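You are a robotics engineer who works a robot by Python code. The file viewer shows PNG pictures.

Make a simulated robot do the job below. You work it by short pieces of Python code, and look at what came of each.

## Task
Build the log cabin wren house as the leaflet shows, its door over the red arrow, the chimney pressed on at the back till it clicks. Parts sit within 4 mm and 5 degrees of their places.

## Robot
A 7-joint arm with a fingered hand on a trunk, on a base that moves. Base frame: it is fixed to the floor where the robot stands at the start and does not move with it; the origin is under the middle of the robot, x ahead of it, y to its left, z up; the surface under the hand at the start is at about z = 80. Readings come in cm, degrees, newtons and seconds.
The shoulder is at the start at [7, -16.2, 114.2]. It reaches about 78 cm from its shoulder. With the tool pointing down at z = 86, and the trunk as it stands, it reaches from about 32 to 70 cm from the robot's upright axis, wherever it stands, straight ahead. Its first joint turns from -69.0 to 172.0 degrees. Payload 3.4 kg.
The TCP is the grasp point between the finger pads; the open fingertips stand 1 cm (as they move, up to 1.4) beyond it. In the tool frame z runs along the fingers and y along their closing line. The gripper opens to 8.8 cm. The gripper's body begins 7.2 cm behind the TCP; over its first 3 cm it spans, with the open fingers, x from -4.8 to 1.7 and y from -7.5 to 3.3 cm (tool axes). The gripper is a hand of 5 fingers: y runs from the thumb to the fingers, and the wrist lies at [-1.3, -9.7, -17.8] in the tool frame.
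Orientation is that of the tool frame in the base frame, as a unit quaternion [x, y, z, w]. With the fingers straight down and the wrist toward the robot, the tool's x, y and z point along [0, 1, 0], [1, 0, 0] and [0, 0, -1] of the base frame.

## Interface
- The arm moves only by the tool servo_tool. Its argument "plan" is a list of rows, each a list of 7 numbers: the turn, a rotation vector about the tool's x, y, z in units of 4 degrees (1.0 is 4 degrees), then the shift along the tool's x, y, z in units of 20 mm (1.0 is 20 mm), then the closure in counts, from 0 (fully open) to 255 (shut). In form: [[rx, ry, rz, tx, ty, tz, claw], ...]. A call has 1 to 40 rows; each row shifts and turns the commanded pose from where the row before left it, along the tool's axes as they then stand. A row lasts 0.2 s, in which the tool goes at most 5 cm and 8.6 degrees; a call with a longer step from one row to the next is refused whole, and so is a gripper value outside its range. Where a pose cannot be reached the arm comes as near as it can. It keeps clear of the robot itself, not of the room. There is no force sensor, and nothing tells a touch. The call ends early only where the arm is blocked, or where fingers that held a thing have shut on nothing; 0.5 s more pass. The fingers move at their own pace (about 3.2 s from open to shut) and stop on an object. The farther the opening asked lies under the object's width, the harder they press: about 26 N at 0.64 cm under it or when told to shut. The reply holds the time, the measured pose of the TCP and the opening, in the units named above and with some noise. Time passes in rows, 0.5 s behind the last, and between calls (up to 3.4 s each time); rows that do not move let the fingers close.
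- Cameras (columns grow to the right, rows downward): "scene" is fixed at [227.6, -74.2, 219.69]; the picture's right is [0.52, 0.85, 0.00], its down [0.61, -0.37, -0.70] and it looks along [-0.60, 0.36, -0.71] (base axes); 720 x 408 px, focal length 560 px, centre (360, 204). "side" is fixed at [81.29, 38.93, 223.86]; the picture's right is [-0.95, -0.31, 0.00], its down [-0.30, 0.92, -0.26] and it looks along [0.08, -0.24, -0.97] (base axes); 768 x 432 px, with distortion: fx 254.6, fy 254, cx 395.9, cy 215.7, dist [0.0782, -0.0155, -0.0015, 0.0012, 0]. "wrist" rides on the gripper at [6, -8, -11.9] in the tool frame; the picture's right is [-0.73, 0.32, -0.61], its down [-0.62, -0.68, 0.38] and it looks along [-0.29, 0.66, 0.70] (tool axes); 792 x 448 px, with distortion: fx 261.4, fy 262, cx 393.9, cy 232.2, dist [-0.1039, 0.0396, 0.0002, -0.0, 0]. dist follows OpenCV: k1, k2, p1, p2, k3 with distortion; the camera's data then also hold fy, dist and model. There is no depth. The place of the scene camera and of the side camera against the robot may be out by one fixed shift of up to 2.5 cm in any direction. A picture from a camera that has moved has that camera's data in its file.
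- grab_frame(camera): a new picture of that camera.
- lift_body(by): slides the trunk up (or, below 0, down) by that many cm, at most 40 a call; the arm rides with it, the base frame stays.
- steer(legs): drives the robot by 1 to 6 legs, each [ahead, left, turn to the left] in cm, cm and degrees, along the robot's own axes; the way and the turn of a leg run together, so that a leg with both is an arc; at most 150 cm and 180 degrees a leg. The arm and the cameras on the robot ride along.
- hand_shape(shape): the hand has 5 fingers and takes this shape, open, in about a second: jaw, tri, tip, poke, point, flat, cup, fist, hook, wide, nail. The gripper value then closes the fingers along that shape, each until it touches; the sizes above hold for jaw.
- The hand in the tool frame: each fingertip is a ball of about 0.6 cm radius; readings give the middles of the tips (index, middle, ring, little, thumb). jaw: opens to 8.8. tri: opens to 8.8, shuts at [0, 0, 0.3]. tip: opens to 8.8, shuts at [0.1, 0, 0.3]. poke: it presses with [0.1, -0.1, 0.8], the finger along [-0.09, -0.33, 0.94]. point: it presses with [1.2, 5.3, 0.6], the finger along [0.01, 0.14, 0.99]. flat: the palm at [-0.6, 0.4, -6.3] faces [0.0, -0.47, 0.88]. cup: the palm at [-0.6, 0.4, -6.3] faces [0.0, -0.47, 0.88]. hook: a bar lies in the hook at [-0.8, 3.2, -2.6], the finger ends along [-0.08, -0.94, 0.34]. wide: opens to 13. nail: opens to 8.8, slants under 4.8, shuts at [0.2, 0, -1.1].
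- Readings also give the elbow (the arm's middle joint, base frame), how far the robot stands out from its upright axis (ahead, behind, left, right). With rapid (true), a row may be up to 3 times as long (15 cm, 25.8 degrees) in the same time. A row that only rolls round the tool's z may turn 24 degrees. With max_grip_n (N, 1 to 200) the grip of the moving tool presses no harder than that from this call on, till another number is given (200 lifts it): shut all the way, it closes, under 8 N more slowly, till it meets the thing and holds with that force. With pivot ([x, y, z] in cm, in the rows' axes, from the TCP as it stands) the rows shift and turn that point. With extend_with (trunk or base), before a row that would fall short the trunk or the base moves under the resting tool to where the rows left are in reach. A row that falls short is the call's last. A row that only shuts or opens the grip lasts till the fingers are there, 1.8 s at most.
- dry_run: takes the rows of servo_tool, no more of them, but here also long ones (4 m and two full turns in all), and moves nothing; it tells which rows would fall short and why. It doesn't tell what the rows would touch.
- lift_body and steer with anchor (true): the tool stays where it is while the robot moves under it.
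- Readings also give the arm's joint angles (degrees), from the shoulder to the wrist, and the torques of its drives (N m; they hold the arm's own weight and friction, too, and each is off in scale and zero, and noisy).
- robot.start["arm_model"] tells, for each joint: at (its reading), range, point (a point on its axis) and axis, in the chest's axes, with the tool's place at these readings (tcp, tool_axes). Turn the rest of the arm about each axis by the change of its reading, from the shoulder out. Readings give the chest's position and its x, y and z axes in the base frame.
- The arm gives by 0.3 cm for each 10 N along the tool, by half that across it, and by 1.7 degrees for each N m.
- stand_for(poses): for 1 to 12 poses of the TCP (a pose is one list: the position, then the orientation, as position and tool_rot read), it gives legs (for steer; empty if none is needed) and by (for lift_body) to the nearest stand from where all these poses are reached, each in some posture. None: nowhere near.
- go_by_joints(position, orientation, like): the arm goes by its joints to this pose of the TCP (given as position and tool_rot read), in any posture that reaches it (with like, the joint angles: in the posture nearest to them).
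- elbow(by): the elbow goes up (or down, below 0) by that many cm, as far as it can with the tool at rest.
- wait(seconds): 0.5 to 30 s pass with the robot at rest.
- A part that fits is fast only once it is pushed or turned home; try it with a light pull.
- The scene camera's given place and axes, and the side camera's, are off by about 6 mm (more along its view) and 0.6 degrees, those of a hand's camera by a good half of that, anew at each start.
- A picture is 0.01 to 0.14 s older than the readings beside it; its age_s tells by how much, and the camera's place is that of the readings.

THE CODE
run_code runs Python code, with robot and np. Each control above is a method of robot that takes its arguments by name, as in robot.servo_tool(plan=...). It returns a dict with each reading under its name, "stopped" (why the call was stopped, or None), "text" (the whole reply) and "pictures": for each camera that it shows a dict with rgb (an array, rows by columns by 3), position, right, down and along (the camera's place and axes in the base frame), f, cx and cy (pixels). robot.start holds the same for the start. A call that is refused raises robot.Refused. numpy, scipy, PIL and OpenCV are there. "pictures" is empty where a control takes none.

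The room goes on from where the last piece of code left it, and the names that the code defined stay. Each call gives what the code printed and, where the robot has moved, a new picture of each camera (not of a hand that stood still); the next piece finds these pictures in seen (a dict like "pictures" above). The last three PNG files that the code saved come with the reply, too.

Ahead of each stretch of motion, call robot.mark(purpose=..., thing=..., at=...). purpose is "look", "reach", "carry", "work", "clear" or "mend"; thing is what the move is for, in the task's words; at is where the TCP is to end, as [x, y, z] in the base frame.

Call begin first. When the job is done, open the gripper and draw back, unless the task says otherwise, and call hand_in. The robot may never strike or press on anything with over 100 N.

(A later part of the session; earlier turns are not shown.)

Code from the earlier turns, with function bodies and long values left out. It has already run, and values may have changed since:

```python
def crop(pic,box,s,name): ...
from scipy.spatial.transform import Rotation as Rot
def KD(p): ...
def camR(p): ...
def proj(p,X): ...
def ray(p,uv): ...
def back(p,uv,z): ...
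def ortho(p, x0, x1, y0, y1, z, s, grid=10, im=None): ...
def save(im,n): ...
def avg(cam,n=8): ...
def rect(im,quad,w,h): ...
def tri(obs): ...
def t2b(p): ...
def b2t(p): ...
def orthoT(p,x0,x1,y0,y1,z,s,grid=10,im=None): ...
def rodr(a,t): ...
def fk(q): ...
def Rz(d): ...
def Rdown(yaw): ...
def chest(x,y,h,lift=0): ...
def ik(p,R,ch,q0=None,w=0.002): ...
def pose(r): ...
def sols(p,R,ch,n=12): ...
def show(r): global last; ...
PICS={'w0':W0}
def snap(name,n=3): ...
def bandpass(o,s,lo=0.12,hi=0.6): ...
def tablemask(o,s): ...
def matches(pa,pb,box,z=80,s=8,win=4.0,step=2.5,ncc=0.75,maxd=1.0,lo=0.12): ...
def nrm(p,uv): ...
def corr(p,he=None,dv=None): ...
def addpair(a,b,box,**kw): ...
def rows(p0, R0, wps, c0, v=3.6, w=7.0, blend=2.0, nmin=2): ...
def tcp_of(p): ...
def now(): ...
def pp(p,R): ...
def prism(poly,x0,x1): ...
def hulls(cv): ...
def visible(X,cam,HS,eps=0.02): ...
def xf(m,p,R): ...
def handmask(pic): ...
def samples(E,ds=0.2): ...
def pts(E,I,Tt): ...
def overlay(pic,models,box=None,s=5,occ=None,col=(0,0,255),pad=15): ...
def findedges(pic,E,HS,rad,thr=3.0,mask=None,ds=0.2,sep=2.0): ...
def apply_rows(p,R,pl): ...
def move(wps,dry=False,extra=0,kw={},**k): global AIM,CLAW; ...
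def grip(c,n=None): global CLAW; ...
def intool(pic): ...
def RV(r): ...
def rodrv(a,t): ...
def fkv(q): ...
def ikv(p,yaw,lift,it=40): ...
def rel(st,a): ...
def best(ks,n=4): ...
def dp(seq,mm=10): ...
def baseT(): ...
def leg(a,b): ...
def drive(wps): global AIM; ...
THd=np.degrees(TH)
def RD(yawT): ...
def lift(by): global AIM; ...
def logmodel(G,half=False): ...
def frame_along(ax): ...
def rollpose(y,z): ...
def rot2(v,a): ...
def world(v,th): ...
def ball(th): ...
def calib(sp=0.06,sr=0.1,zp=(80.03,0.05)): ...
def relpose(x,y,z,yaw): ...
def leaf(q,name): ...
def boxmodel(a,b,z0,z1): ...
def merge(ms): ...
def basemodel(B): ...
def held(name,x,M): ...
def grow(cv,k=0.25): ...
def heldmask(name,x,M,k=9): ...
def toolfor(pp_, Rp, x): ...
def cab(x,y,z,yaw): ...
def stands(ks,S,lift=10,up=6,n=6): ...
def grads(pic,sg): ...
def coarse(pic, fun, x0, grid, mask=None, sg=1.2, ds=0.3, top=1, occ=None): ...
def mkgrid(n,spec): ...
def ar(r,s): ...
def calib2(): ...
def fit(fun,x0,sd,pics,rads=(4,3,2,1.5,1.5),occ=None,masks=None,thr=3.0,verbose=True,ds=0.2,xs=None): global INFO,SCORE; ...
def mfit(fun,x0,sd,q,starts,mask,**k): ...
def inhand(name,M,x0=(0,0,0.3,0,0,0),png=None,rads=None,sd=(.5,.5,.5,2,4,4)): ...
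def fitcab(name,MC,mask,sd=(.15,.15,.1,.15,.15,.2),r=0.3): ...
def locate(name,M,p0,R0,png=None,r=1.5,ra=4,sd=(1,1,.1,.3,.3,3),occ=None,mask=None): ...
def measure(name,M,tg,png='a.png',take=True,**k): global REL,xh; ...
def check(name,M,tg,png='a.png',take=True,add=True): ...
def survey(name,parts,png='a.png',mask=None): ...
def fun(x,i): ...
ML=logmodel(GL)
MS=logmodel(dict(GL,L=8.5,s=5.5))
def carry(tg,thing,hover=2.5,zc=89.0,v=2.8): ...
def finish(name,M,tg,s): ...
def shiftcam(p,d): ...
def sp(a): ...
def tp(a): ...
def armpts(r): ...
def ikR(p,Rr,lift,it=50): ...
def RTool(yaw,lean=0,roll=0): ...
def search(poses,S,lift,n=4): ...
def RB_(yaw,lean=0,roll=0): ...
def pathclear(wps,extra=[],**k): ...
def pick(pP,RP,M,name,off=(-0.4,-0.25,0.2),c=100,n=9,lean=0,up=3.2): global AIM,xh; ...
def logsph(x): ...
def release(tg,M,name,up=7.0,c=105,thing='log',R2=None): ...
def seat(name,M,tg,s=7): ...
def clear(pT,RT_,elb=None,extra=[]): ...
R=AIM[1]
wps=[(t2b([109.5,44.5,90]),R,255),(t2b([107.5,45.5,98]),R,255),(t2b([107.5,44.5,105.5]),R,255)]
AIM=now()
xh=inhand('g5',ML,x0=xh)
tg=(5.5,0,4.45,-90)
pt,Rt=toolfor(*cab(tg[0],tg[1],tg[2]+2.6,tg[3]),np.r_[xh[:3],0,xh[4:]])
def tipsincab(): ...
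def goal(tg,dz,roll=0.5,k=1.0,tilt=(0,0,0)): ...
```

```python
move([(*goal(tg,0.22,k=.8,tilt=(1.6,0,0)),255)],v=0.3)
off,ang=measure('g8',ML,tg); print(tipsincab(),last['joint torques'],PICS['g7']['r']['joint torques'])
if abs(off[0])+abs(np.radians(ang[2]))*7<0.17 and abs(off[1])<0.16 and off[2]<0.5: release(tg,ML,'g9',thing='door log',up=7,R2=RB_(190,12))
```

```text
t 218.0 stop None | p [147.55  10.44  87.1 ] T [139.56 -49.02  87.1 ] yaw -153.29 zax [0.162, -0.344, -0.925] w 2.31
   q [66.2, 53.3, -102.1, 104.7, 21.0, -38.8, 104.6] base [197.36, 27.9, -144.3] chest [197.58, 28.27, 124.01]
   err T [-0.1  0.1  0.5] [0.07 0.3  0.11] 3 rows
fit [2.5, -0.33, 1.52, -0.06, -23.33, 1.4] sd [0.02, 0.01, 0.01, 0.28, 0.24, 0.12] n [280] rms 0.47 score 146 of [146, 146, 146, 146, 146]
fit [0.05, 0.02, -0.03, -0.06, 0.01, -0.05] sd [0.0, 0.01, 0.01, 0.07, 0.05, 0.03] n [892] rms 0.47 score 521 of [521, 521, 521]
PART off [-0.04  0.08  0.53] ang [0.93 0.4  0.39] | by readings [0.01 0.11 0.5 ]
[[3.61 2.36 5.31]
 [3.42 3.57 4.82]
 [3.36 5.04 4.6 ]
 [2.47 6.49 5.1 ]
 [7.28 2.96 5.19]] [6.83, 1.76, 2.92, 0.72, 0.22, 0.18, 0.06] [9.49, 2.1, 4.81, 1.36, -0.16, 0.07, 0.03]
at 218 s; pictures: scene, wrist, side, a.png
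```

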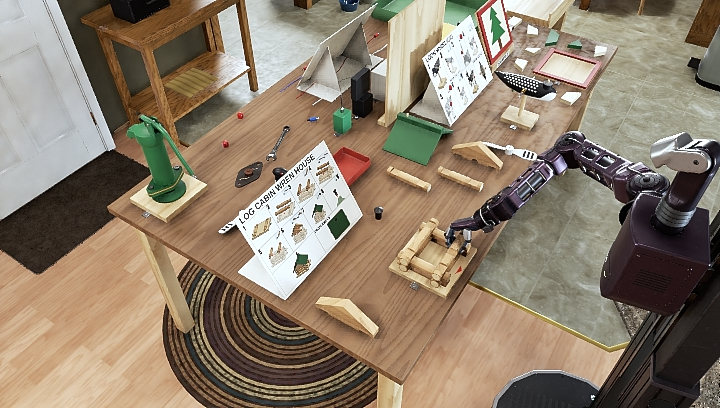

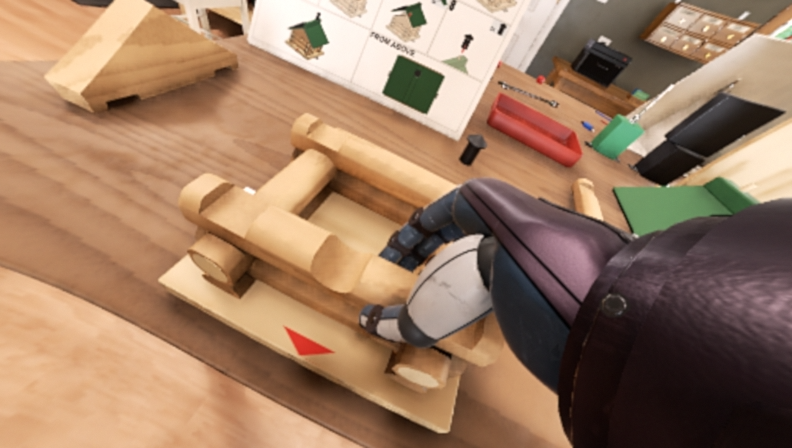

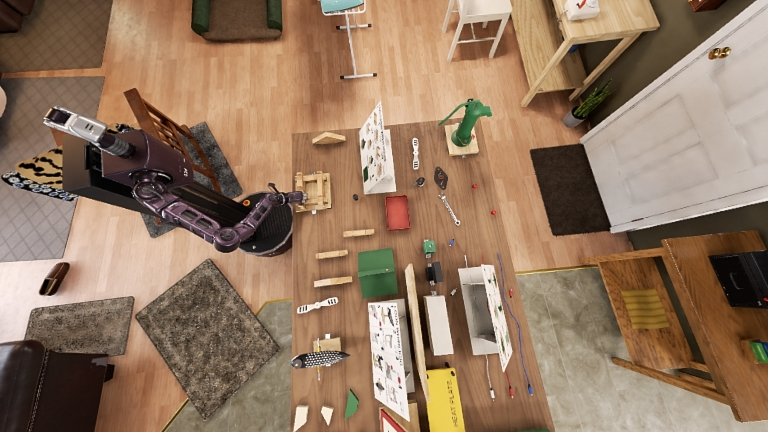

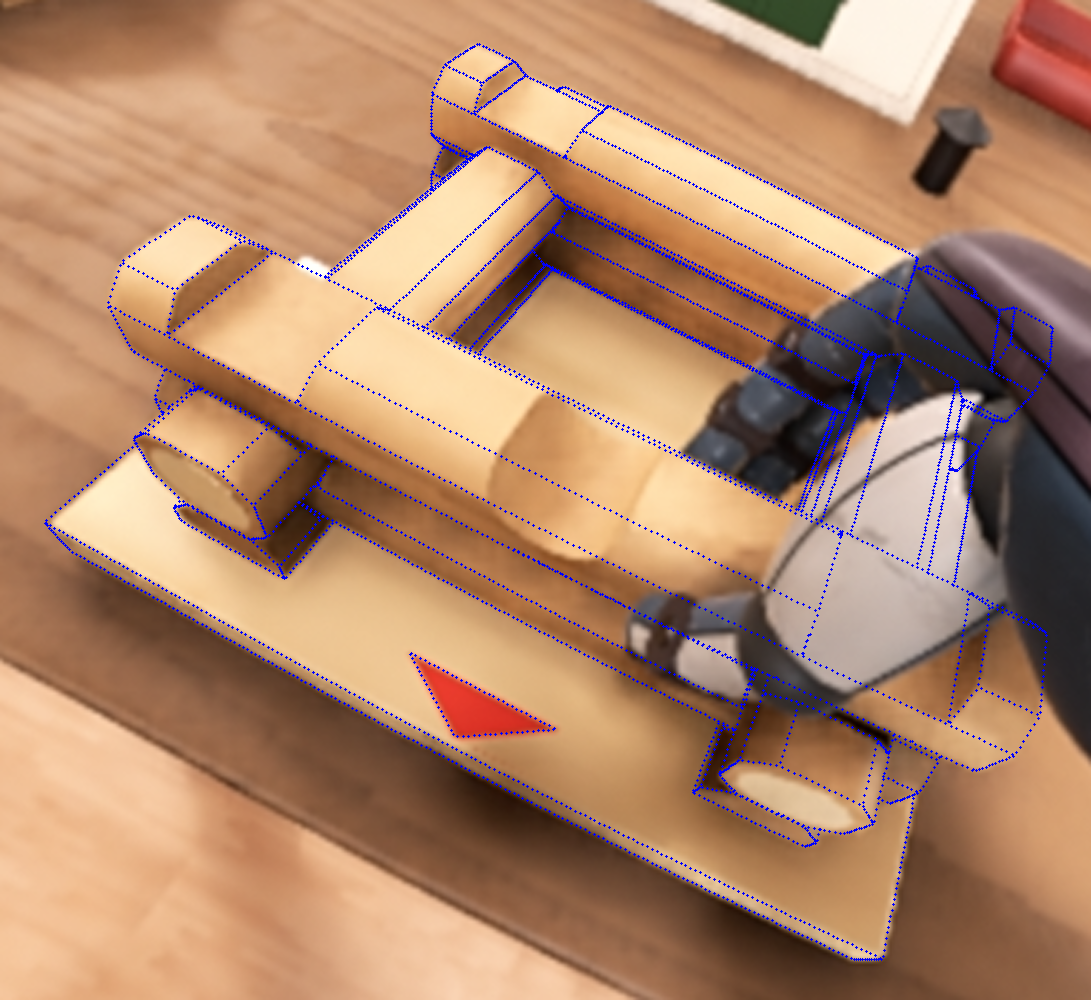

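```python
release(tg,ML,'g9',thing='door log',up=7,c=112,R2=RB_(190,14))
```

```text
t 219.5 stop None | p [147.76  10.4   86.65] T [139.74 -49.14  86.65] yaw -153.12 zax [0.169, -0.343, -0.924] w 5.04
   q [65.8, 53.2, -102.1, 104.5, 20.8, -38.5, 104.7] base [197.36, 27.89, -144.3] chest [197.51, 28.02, 124.09]
   tips [[0.45, 3.1, 0.29], [-0.94, 3.16, 0.31]] [-0.04, -3.11, 0.33]
t 220.9 stop None | p [147.89  10.41  93.67] T [139.86 -49.18  93.67] yaw -146.53 zax [0.135, -0.201, -0.97] w 5.26
   q [81.6, 54.4, -107.2, 112.6, 37.4, -47.4, 89.1] base [197.36, 27.9, -144.3] chest [197.5, 28.02, 124.09]
   err T [-0.02 -0.06  0.21] [ 0.03 -0.06  0.14] 5 rows
fit [-0.05, 0.06, 0.05, 0.03, 0.08, -0.03, 0.0, 0.02, 0.02, 0.3, 0.15, -0.26] sd [0.01, 0.01, 0.01, 0.08, 0.07, 0.04, 0.01, 0.02, 0.02, 0.4, 0.42, 0.15] n [1256] rms 0.43 score 662
SEAT off [0.   0.02 0.02] ang [ 0.3   0.15 -0.26]
at 221 s; pictures: scene, wrist, side, a.png
```

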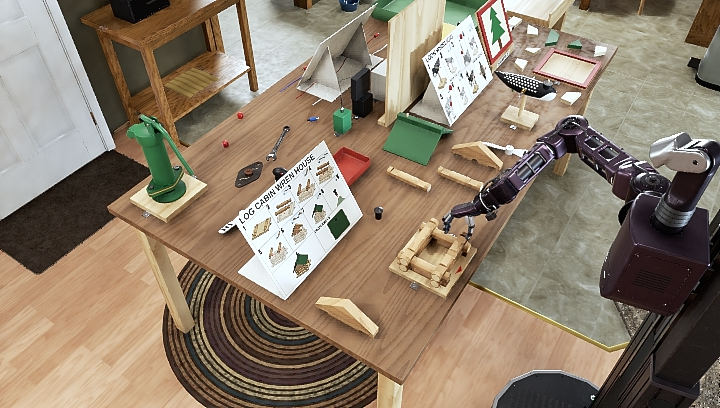

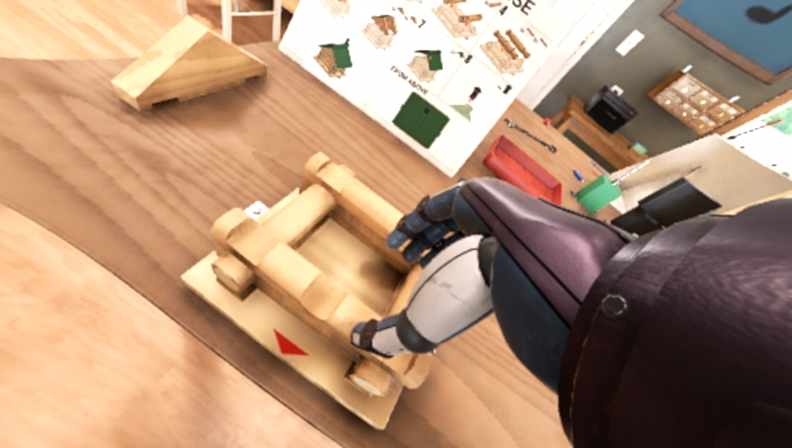

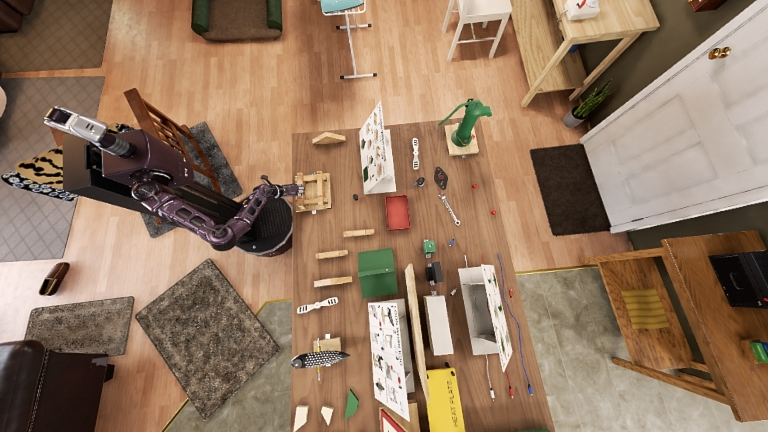

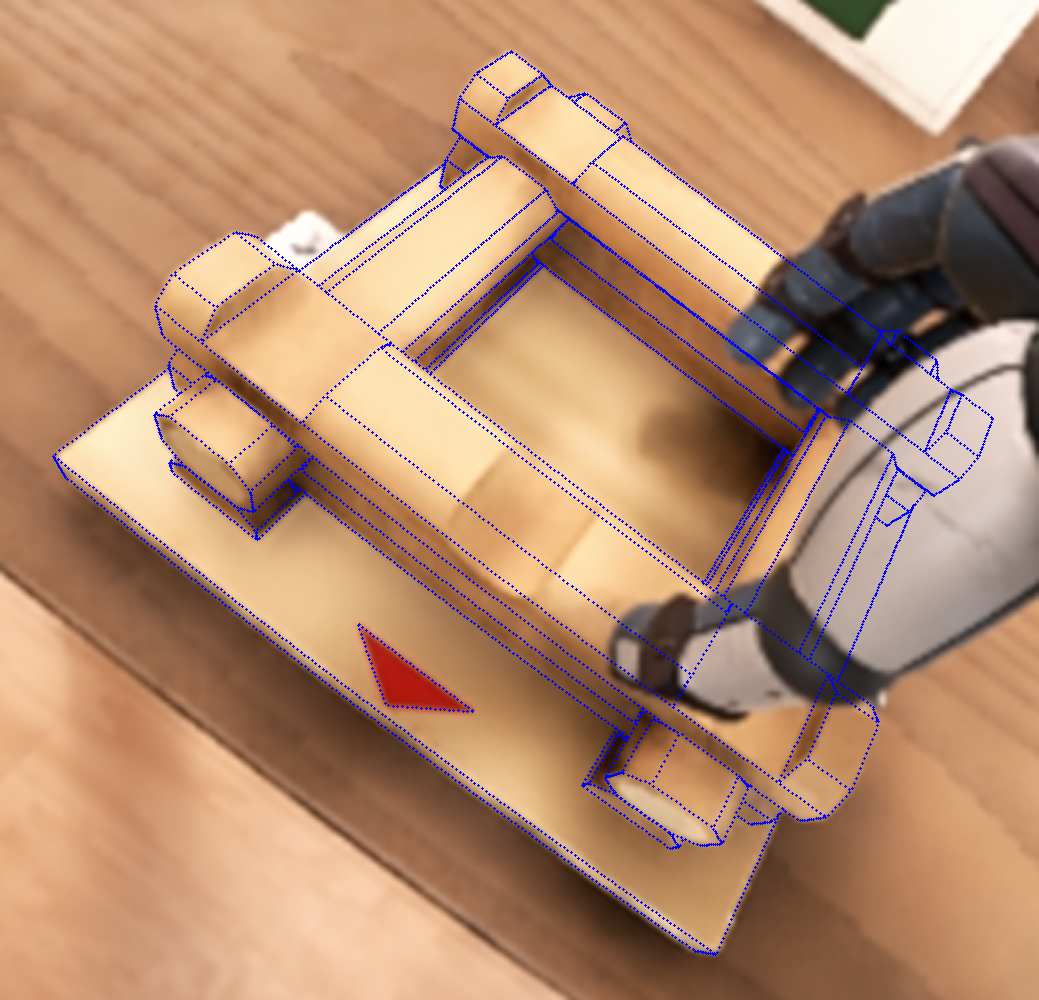

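```python
def gablemodel(G):
    L,s,n,w,d,fl,e,H=[G[k] for k in 'L s n w d fl e H'.split()]   # z=0 at the underside
    prof=[(-L,0),(-s-n-fl,0),(-s-n,d),(-s+n,d),(-s+n+fl,0),(s-n-fl,0),(s-n,d),(s+n,d),(s+n+fl,0),(L,0),(L,e),(0,H),(-L,e)]
    E=[]
    for i,a in enumerate(prof):
        b=prof[(i+1)%len(prof)]
        E+=[[[a[0],y,a[1]],[b[0],y,b[1]]] for y in (-w,w)]+[[[a[0],-w,a[1]],[a[0],w,a[1]]]]
    pc=[[(-L,d),(L,d),(L,e),(0,H),(-L,e)],[(-L,0),prof[1],prof[2],(-L,d+.1)],[prof[3],prof[4],prof[5],prof[6],(0,d+.2)],[prof[7],prof[8],(L,0),(L,d+.1)]]
    return np.array(E,float),[np.array([[x,y,z] for x,z in c for y in (-w,w)],float) for c in pc]
GG=dict(L=10,s=7,n=1.55,w=1.49,d=0.72,fl=0.13,e=2.1,H=8.0)
pgp,Rgp=locate('g9',gablemodel(GG),t2b([124.7,-83.8,80.03]),Rz(THd+3))
names=['g9','g7','f25','f23','s1','b1']
def fun(x,i):
    d=x[7+6*i:13+6*i]; return xf(gablemodel(dict(GG,e=x[3],H=x[4],w=x[5],L=x[6])),t2b([x[0],x[1],80.03])+d[:3],RV(d[3:])@Rz(THd+x[2]))
x=fit(fun,[*b2t(pgp)[:2],np.degrees(np.arctan2(Rgp[1,0],Rgp[0,0]))-THd,2.1,8,1.49,10]+[0]*36,[.5,.5,2,.4,.4,.1,.1]+[.1,.1,.1,.15,.15,.15]*6,[corr(PICS[n]) for n in names],rads=(5,3,2,1.5),ds=0.3,verbose=False); print(x[:7])
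save(overlay(corr(PICS['g9']),[fun(x,0)]),'a.png'); save(overlay(corr(PICS['f25']),[fun(x,2)]),'b.png'); xg=x
S5=np.array([(u,v,h) for u in range(162,180,3) for v in range(-35,-5,3) for h in range(190,231,10)],float)
search([((124,-14.2,81.7),RTool(272)),((109,-25,81.7),RTool(270)),((135,-59,93),RTool(274)),((135,-45,93),RTool(274)),((124,.4,85),RTool(272))],S5,10,5)
S6=np.array([(u,v,h) for u in range(176,200,3) for v in range(-95,-50,4) for h in range(170,231,10)],float)
search([((140,-52,93),RTool(184)),((140,-52,100),RTool(184)),((125,-84,85),RTool(273)),((129,-52,93),RTool(184))],S6,10,5)
```

```text
fit [-0.29, -1.42, -0.01, 0.01, 0.3, 0.77] sd [0.04, 0.06, 0.04, 0.16, 0.14, 0.19] n [381] rms 0.50 score 140 of [140, 140, 140, 140, 140]
   at T [124.48 -85.23  80.02] ypr [3.77 0.3  0.02]
[124.52 -85.32   2.86   1.8    8.01   1.51   9.99]
  lift 10 [171. -17. 210.] [36. 21. 22. 20. 26.] clear [np.float64(6.0), np.float64(11.5), np.float64(29.1), np.float64(18.5), np.float64(-1.3)]
  lift 10 [168. -26. 200.] [39. 19. 21. 19. 30.] clear [np.float64(6.0), np.float64(11.5), np.float64(26.9), np.float64(18.0), np.float64(-1.3)]
  lift 10 [168. -23. 200.] [40. 21. 21. 19. 33.] clear [np.float64(6.0), np.float64(11.5), np.float64(27.5), np.float64(17.9), np.float64(-1.3)]
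  lift 10 [168. -17. 210.] [31. 26. 22. 18. 21.] clear [np.float64(6.0), np.float64(11.1), np.float64(28.0), np.float64(17.8), np.float64(-1.3)]
  lift 10 [168. -29. 200.] [38. 18. 20. 19. 26.] clear [np.float64(6.0), np.float64(11.5), np.float64(26.5), np.float64(18.2), np.float64(-1.3)]
  lift 10 [176. -91. 180.] [24. 20. 17. 34.] clear [np.float64(48.6), np.float64(50.6), np.float64(62.7), np.float64(47.3)]
  lift 10 [182. -87. 200.] [17. 16. 18. 22.] clear [np.float64(48.6), np.float64(50.6), np.float64(63.2), np.float64(47.3)]
  lift 10 [179. -87. 190.] [21. 16. 19. 32.] clear [np.float64(48.6), np.float64(50.6), np.float64(61.7), np.float64(47.3)]
  lift 10 [185. -83. 210.] [19. 16. 19. 17.] clear [np.float64(48.6), np.float64(50.6), np.float64(63.3), np.float64(47.3)]
  lift 10 [185. -83. 200.] [24. 19. 16. 31.] clear [np.float64(48.6), np.float64(50.6), np.float64(65.1), np.float64(47.3)]
at 221 s; pictures: a.png, b.png
```

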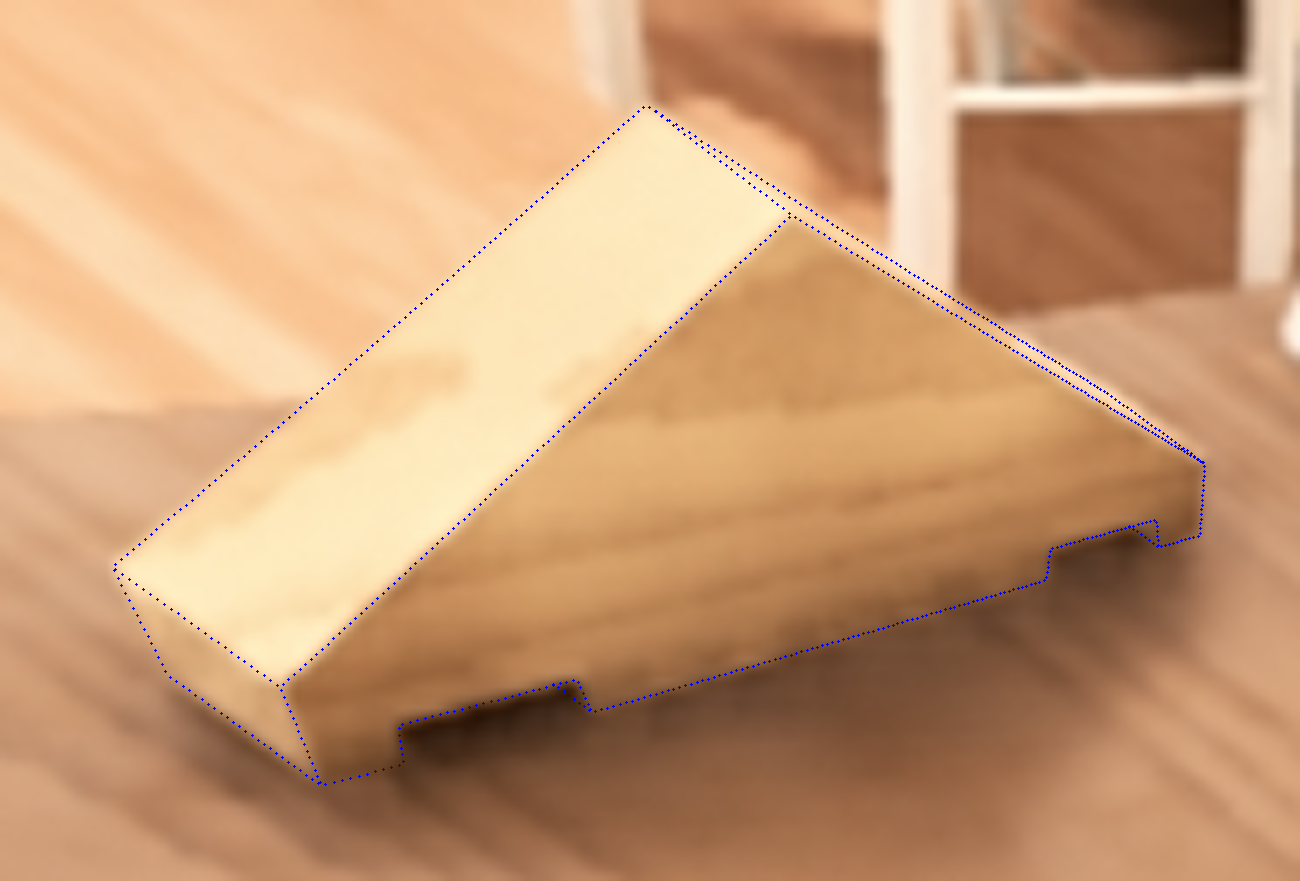

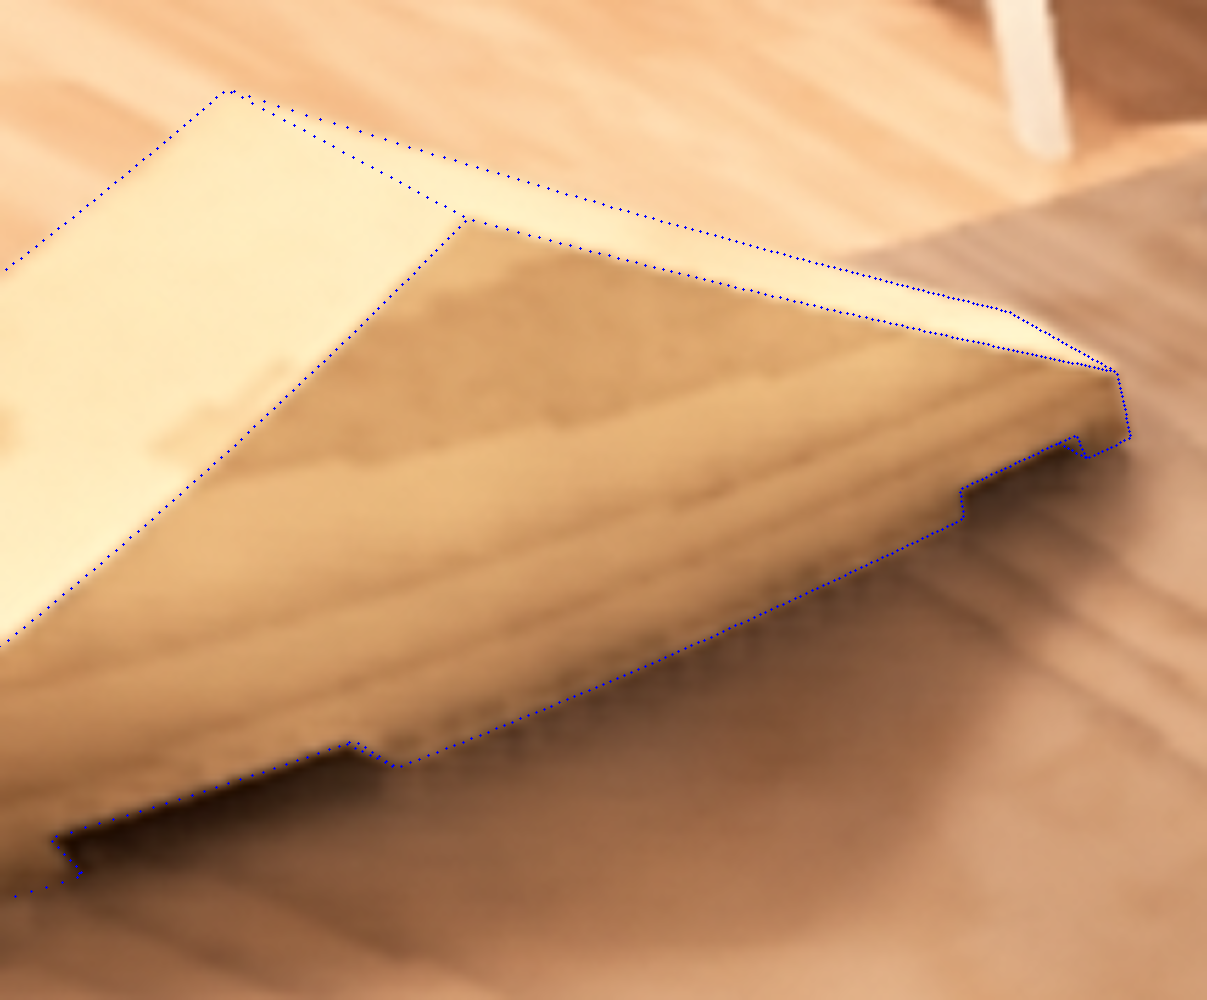

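```python
GG.update(e=1.8,H=8.0,w=1.5); MG_=gablemodel(GG)
robot.mark(purpose='reach',thing='third short log',at=t2b([109,-25,81.7]).tolist())
drive([(169,-23,202)]); AIM=now(); snap('c0')
move([(t2b([109.5,-25.5,89]),RB_(262),95),(t2b([109.2,-25.2,86.5]),RB_(270),95)],v=3.0)
snap('c1',5)
pC,RC_=locate('c1',MS,t2b([108.6,-25,81.48]),Rz(THd),'b.png')
```

```text
[[ 13.41 -35.34   9.7 ]]
t 223.8 stop None | p [118.17  20.3   93.72] T [116.51 -28.3   93.72] yaw -136.62 zax [0.168, -0.176, -0.97] w 5.26
   q [81.6, 54.4, -107.1, 112.5, 37.5, -47.3, 89.1] base [164.3, 46.29, -134.6] chest [163.94, 46.45, 124.21]
   baseT [ 169.17  -22.77 -158.  ] aim err [-0.31 -0.15  0.08] [-0.08 -0.09  0.32]
t 226.6 stop None | p [110.49  20.16  86.39] T [109.41 -25.38  86.39] yaw -66.82 zax [0.0, 0.0, -1.0] w 5.46
   q [69.7, 41.7, -95.3, 59.6, 124.1, -46.2, -70.3] base [164.29, 46.29, -134.6] chest [164.07, 46.48, 123.95]
   err T [ 0.11 -0.04  0.1 ] [-0.07  0.08 -0.28] 12 rows
fit [0.25, -0.12, 0.03, -0.05, 0.33, 0.11] sd [0.01, 0.01, 0.02, 0.2, 0.15, 0.07] n [325] rms 0.34 score 251 of [250, 251, 249, 250, 207]
   at T [108.85 -25.12  81.51] ypr [ 0.11  0.33 -0.05]
at 227 s; pictures: scene, wrist, side, b.png
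```

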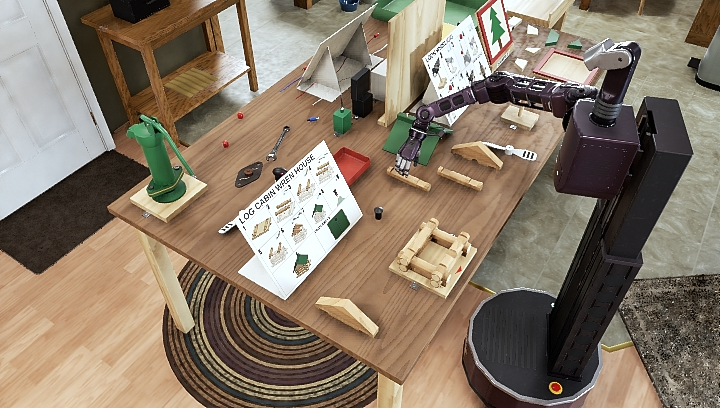

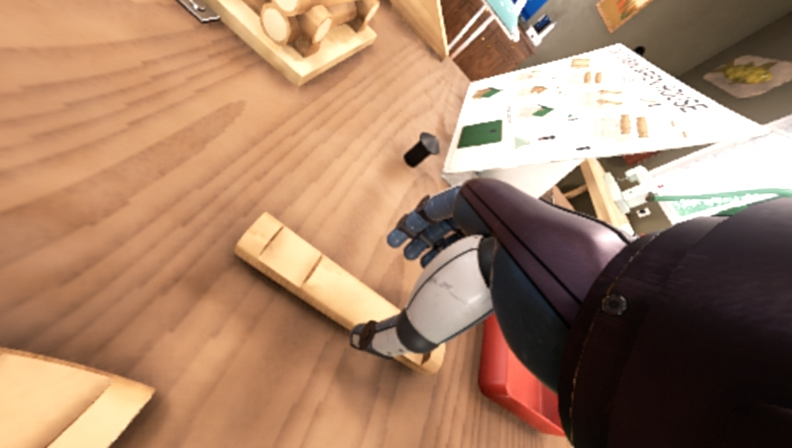

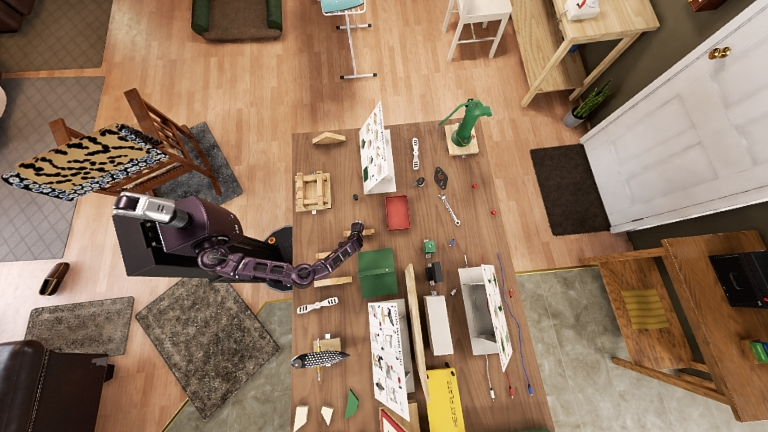

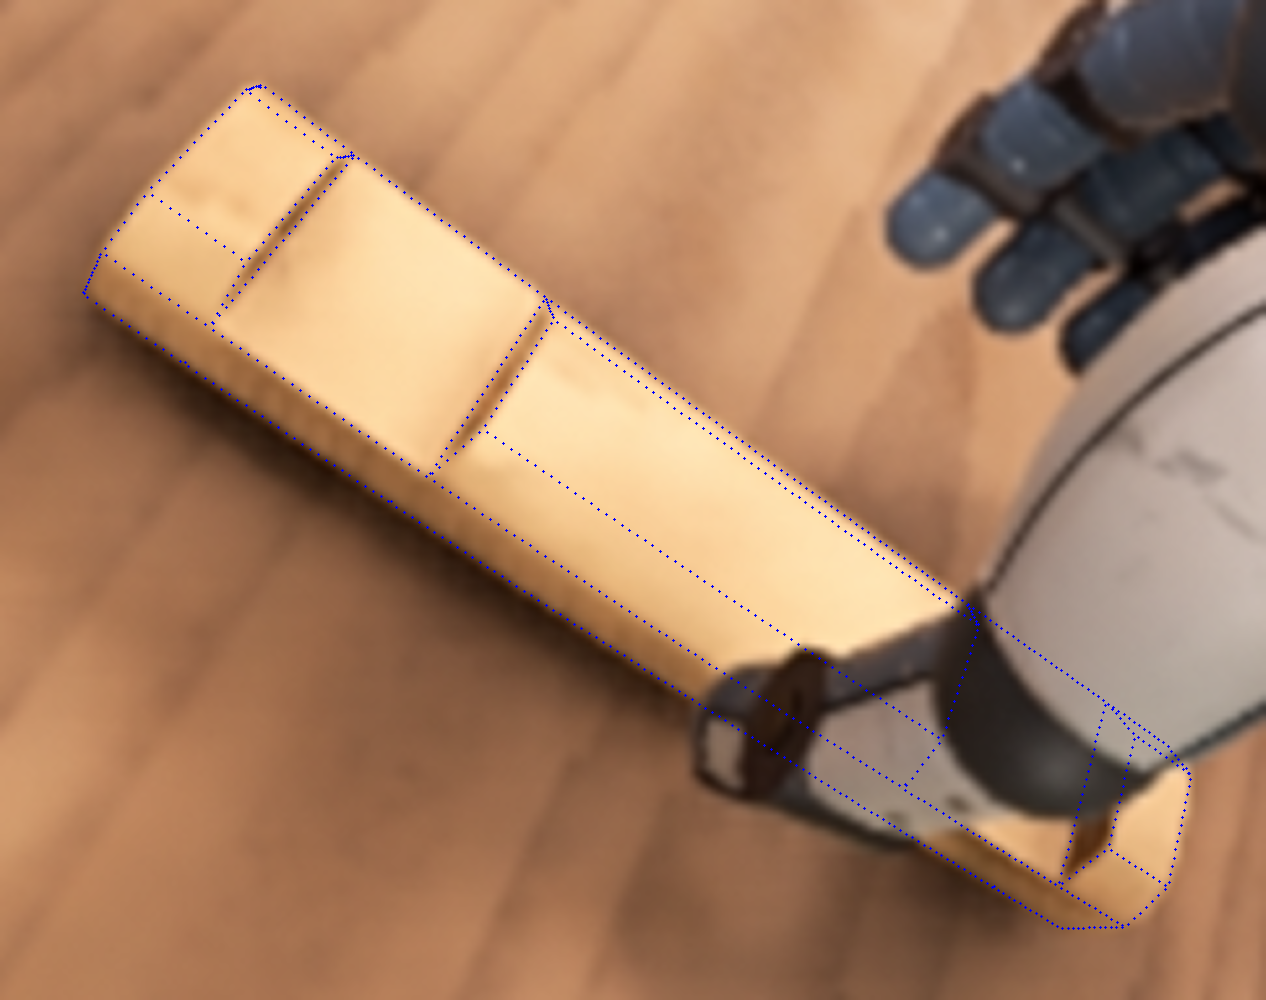

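```python
pC[2]=81.48
pick(pC,RC_,MS,'c2',off=(-0.6,-.25,0.2))
tg=(0,-7,5.92,0)
carry(tg,'third short log',zc=91.8)
measure('c3',MS,tg)
```

```text
t 227.9 stop None | p [110.53  20.13  81.7 ] T [109.43 -25.42  81.7 ] yaw -66.35 zax [0.0, 0.0, -1.0] w 5.46
   q [62.8, 36.1, -91.0, 48.3, 126.0, -47.2, -79.0] base [164.29, 46.29, -134.6] chest [164.08, 46.48, 123.95]
   err T [-0.13 -0.07  0.15] [-0.    0.06  0.18] 4 rows
fit [-0.54, -0.26, 0.29, 0.27, -0.24, 0.05] sd [0.0, 0.01, 0.01, 0.21, 0.1, 0.06] n [311] rms 0.35 score 237 of [237, 235, 237, 237, 237]
t 230.3 stop None | p [110.34  20.23  81.73] T [109.3  -25.26  81.73] yaw -66.35 zax [-0.002, -0.0, -1.0] w 2.06
   q [62.9, 36.2, -90.9, 48.4, 125.9, -47.3, -79.1] base [164.29, 46.29, -134.6] chest [164.07, 46.47, 123.95]
   tips [[0.47, 1.64, 0.33], [-0.94, 1.72, 0.42]] [0.14, -2.08, 0.3]
t 235.1 stop None | p [147.85  -0.95  90.33] T [135.31 -59.59  90.33] yaw -62.71 zax [-0.004, -0.001, -1.0] w 2.23
   q [79.8, -2.9, -109.5, 76.0, 72.9, -33.3, 17.3] base [164.29, 46.3, -134.6] chest [164.2, 46.35, 124.13]
   err T [-0.22 -0.22 -0.  ] [ 0.04  0.23 -0.38] 22 rows
fit [-0.5, -0.33, 0.29, 1.35, 0.72, 2.63] sd [0.0, 0.01, 0.01, 0.51, 0.12, 0.09] n [271] rms 0.38 score 144 of [144, 143, 144, 144, 144]
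fit [-0.08, -0.14, -0.08, -0.13, 0.16, -0.05] sd [0.0, 0.01, 0.01, 0.09, 0.04, 0.04] n [470] rms 0.42 score 275 of [275, 275, 275]
PART off [-0.12 -0.11  2.56] ang [ 1.54 -0.63 -0.27] | by readings [-0.18 -0.23  2.5 ]
at 235 s; pictures: scene, wrist, side, a.png
```

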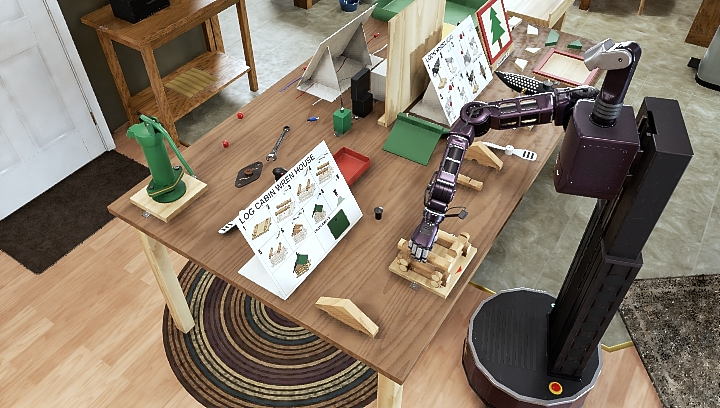

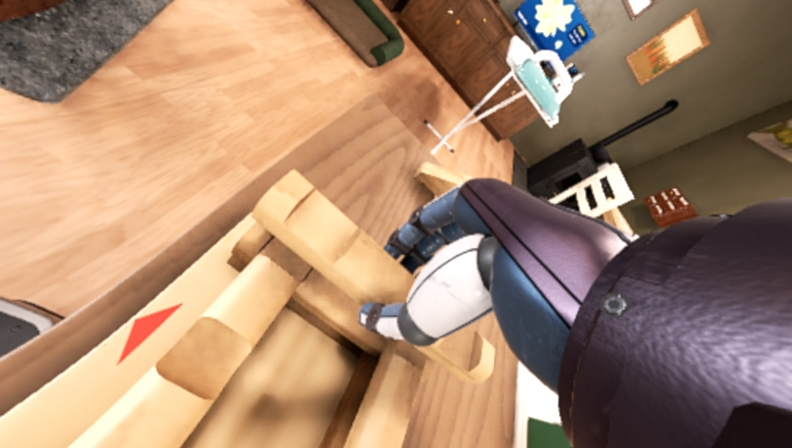

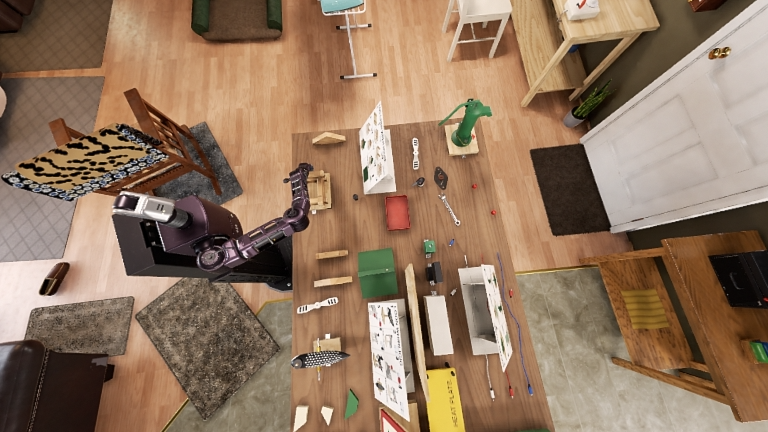

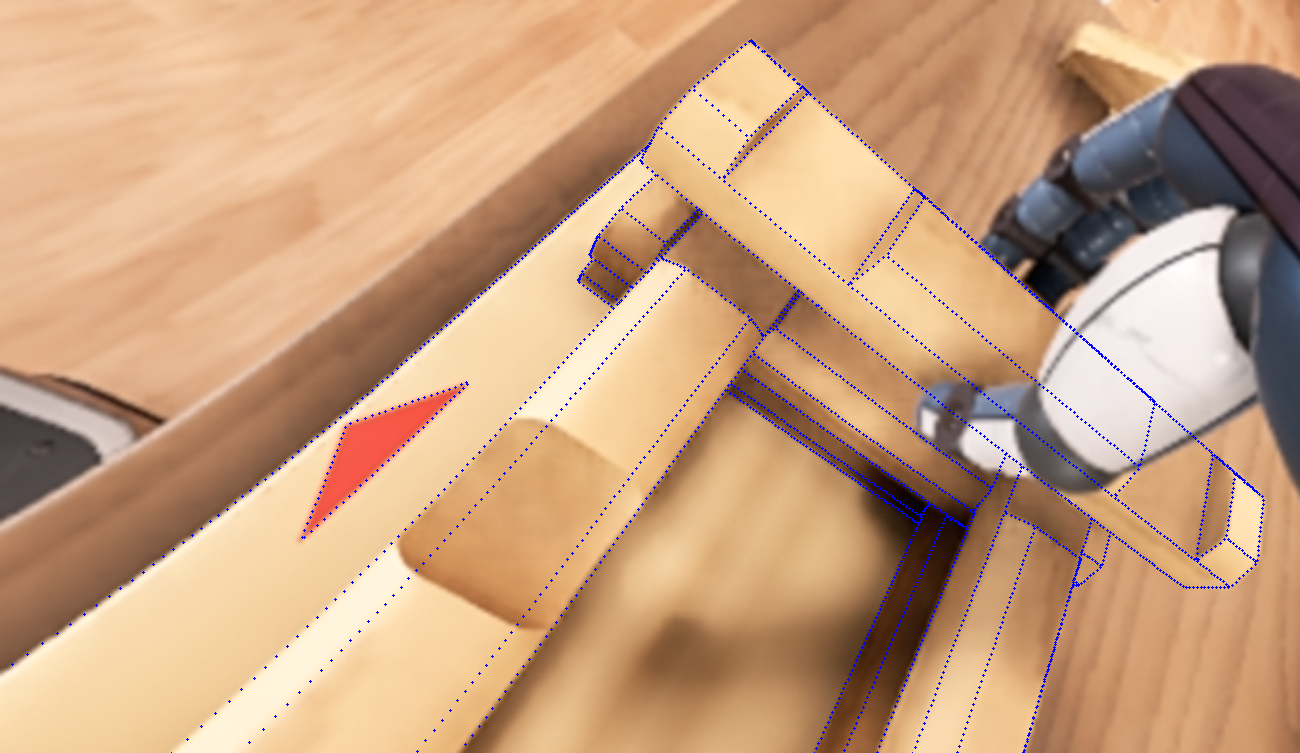

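```python
ok=seat('c4',MS,tg,s=5.5)
assert ok
so=release(tg,MS,'c5',thing='third short log',up=5.5)
assert np.abs(so[:3]).max()<0.25
robot.mark(purpose='reach',thing='fourth short log',at=t2b([124.5,-14.4,81.7]).tolist())
move([(t2b([129,-34,92]),RB_(273),95),(t2b([125,-16,89]),RB_(272.3),95),(t2b([124.6,-14.4,86.5]),RB_(272.3),95)],v=3.4)
snap('d1_',5)
pD,RD_=locate('d1_',MS,t2b([124,-14.2,81.48]),Rz(THd+2.3),'b.png')
```

```text
t 236.4 stop None | p [147.87  -0.74  88.32] T [135.41 -59.41  88.32] yaw -62.09 zax [0.001, -0.012, -1.0] w 2.23
   q [72.7, -1.7, -103.5, 74.4, 67.5, -36.3, 13.0] base [164.29, 46.29, -134.6] chest [164.19, 46.35, 124.11]
   err T [-0.17 -0.23  0.09] [-0.11 -0.24  0.  ] 4 rows
fit [-0.5, -0.34, 0.28, 0.22, 0.78, 2.58] sd [0.0, 0.01, 0.01, 0.39, 0.12, 0.09] n [306] rms 0.39 score 162 of [162, 162, 150, 152, 151]
fit [-0.09, -0.14, -0.05, -0.17, 0.18, 0.05] sd [0.0, 0.01, 0.01, 0.12, 0.04, 0.05] n [327] rms 0.43 score 191 of [191, 191, 191]
PART off [ 0.04 -0.02  0.67] ang [-0.33 -0.69  0.3 ] | by readings [-0.02 -0.14  0.63]
worst 0.05
t 237.5 stop None | p [147.84  -0.74  87.76] T [135.39 -59.39  87.76] yaw -62.23 zax [-0.011, -0.015, -1.0] w 2.13
   q [70.2, -1.7, -101.0, 73.7, 65.0, -38.2, 11.6] base [164.29, 46.3, -134.6] chest [164.19, 46.38, 124.09]
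   err T [-0.34 -0.19  0.1 ] [-0.14  0.16  0.16] 4 rows
fit [-0.54, -0.34, 0.28, -0.35, 0.7, 2.85] sd [0.0, 0.01, 0.02, 0.34, 0.14, 0.1] n [273] rms 0.45 score 131 of [131, 131, 131, 104, 131]
fit [-0.25, -0.07, -0.07, -0.18, 0.25, 0.04] sd [0.0, 0.01, 0.01, 0.13, 0.04, 0.05] n [317] rms 0.43 score 189 of [188, 189, 189]
PART off [-0.05 -0.03  0.06] ang [-0.81  0.12  0.02] | by readings [-0.27 -0.08  0.01]
t 238.6 stop None | p [147.8   -0.72  87.83] T [135.36 -59.36  87.83] yaw -62.23 zax [-0.009, -0.015, -1.0] w 5.23
   q [70.1, -1.6, -101.1, 73.7, 64.9, -38.1, 11.6] base [164.29, 46.29, -134.6] chest [164.2, 46.36, 124.09]
   tips [[0.48, 3.29, 0.29], [-0.98, 3.27, 0.36]] [0.0, -3.25, 0.24]
t 239.8 stop None | p [147.67  -0.88  93.2 ] T [135.18 -59.45  93.2 ] yaw -62.34 zax [-0.001, -0.002, -1.0] w 5.38
   q [75.5, 0.0, -97.3, 79.8, 68.0, -44.1, 14.1] base [164.29, 46.3, -134.6] chest [164.2, 46.36, 124.09]
   err T [-0.28 -0.2   0.  ] [-0.24  0.14 -0.17] 4 rows
fit [-0.19, -0.12, 0.03, -0.26, 0.04, 0.04, -0.06, -0.06, -0.02, -0.45, 0.41, -0.0] sd [0.0, 0.01, 0.01, 0.1, 0.05, 0.04, 0.01, 0.02, 0.03, 0.5, 0.26, 0.13] n [693] rms 0.36 score 410
SEAT off [-0.06 -0.06 -0.02] ang [-0.45  0.41 -0.  ]
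t 243.4 stop None | p [120.39  36.08  86.5 ] T [124.82 -14.7   86.5 ] yaw -63.98 zax [0.0, -0.002, -1.0] w 5.39
   q [66.6, 73.4, -103.3, 106.2, 108.7, -31.1, -59.1] base [164.29, 46.29, -134.6] chest [164.04, 46.5, 124.16]
   err T [ 0.27 -0.37  0.09] [-0.01 -0.16  0.25] 16 rows
fit [-0.01, -0.26, -0.04, 0.15, 0.38, 0.18] sd [0.01, 0.01, 0.02, 0.21, 0.15, 0.08] n [303] rms 0.30 score 233 of [231, 186, 192, 233, 165]
   at T [124.   -14.46  81.44] ypr [2.48 0.38 0.15]
at 243 s; pictures: scene, wrist, side, a.png, b.png
```

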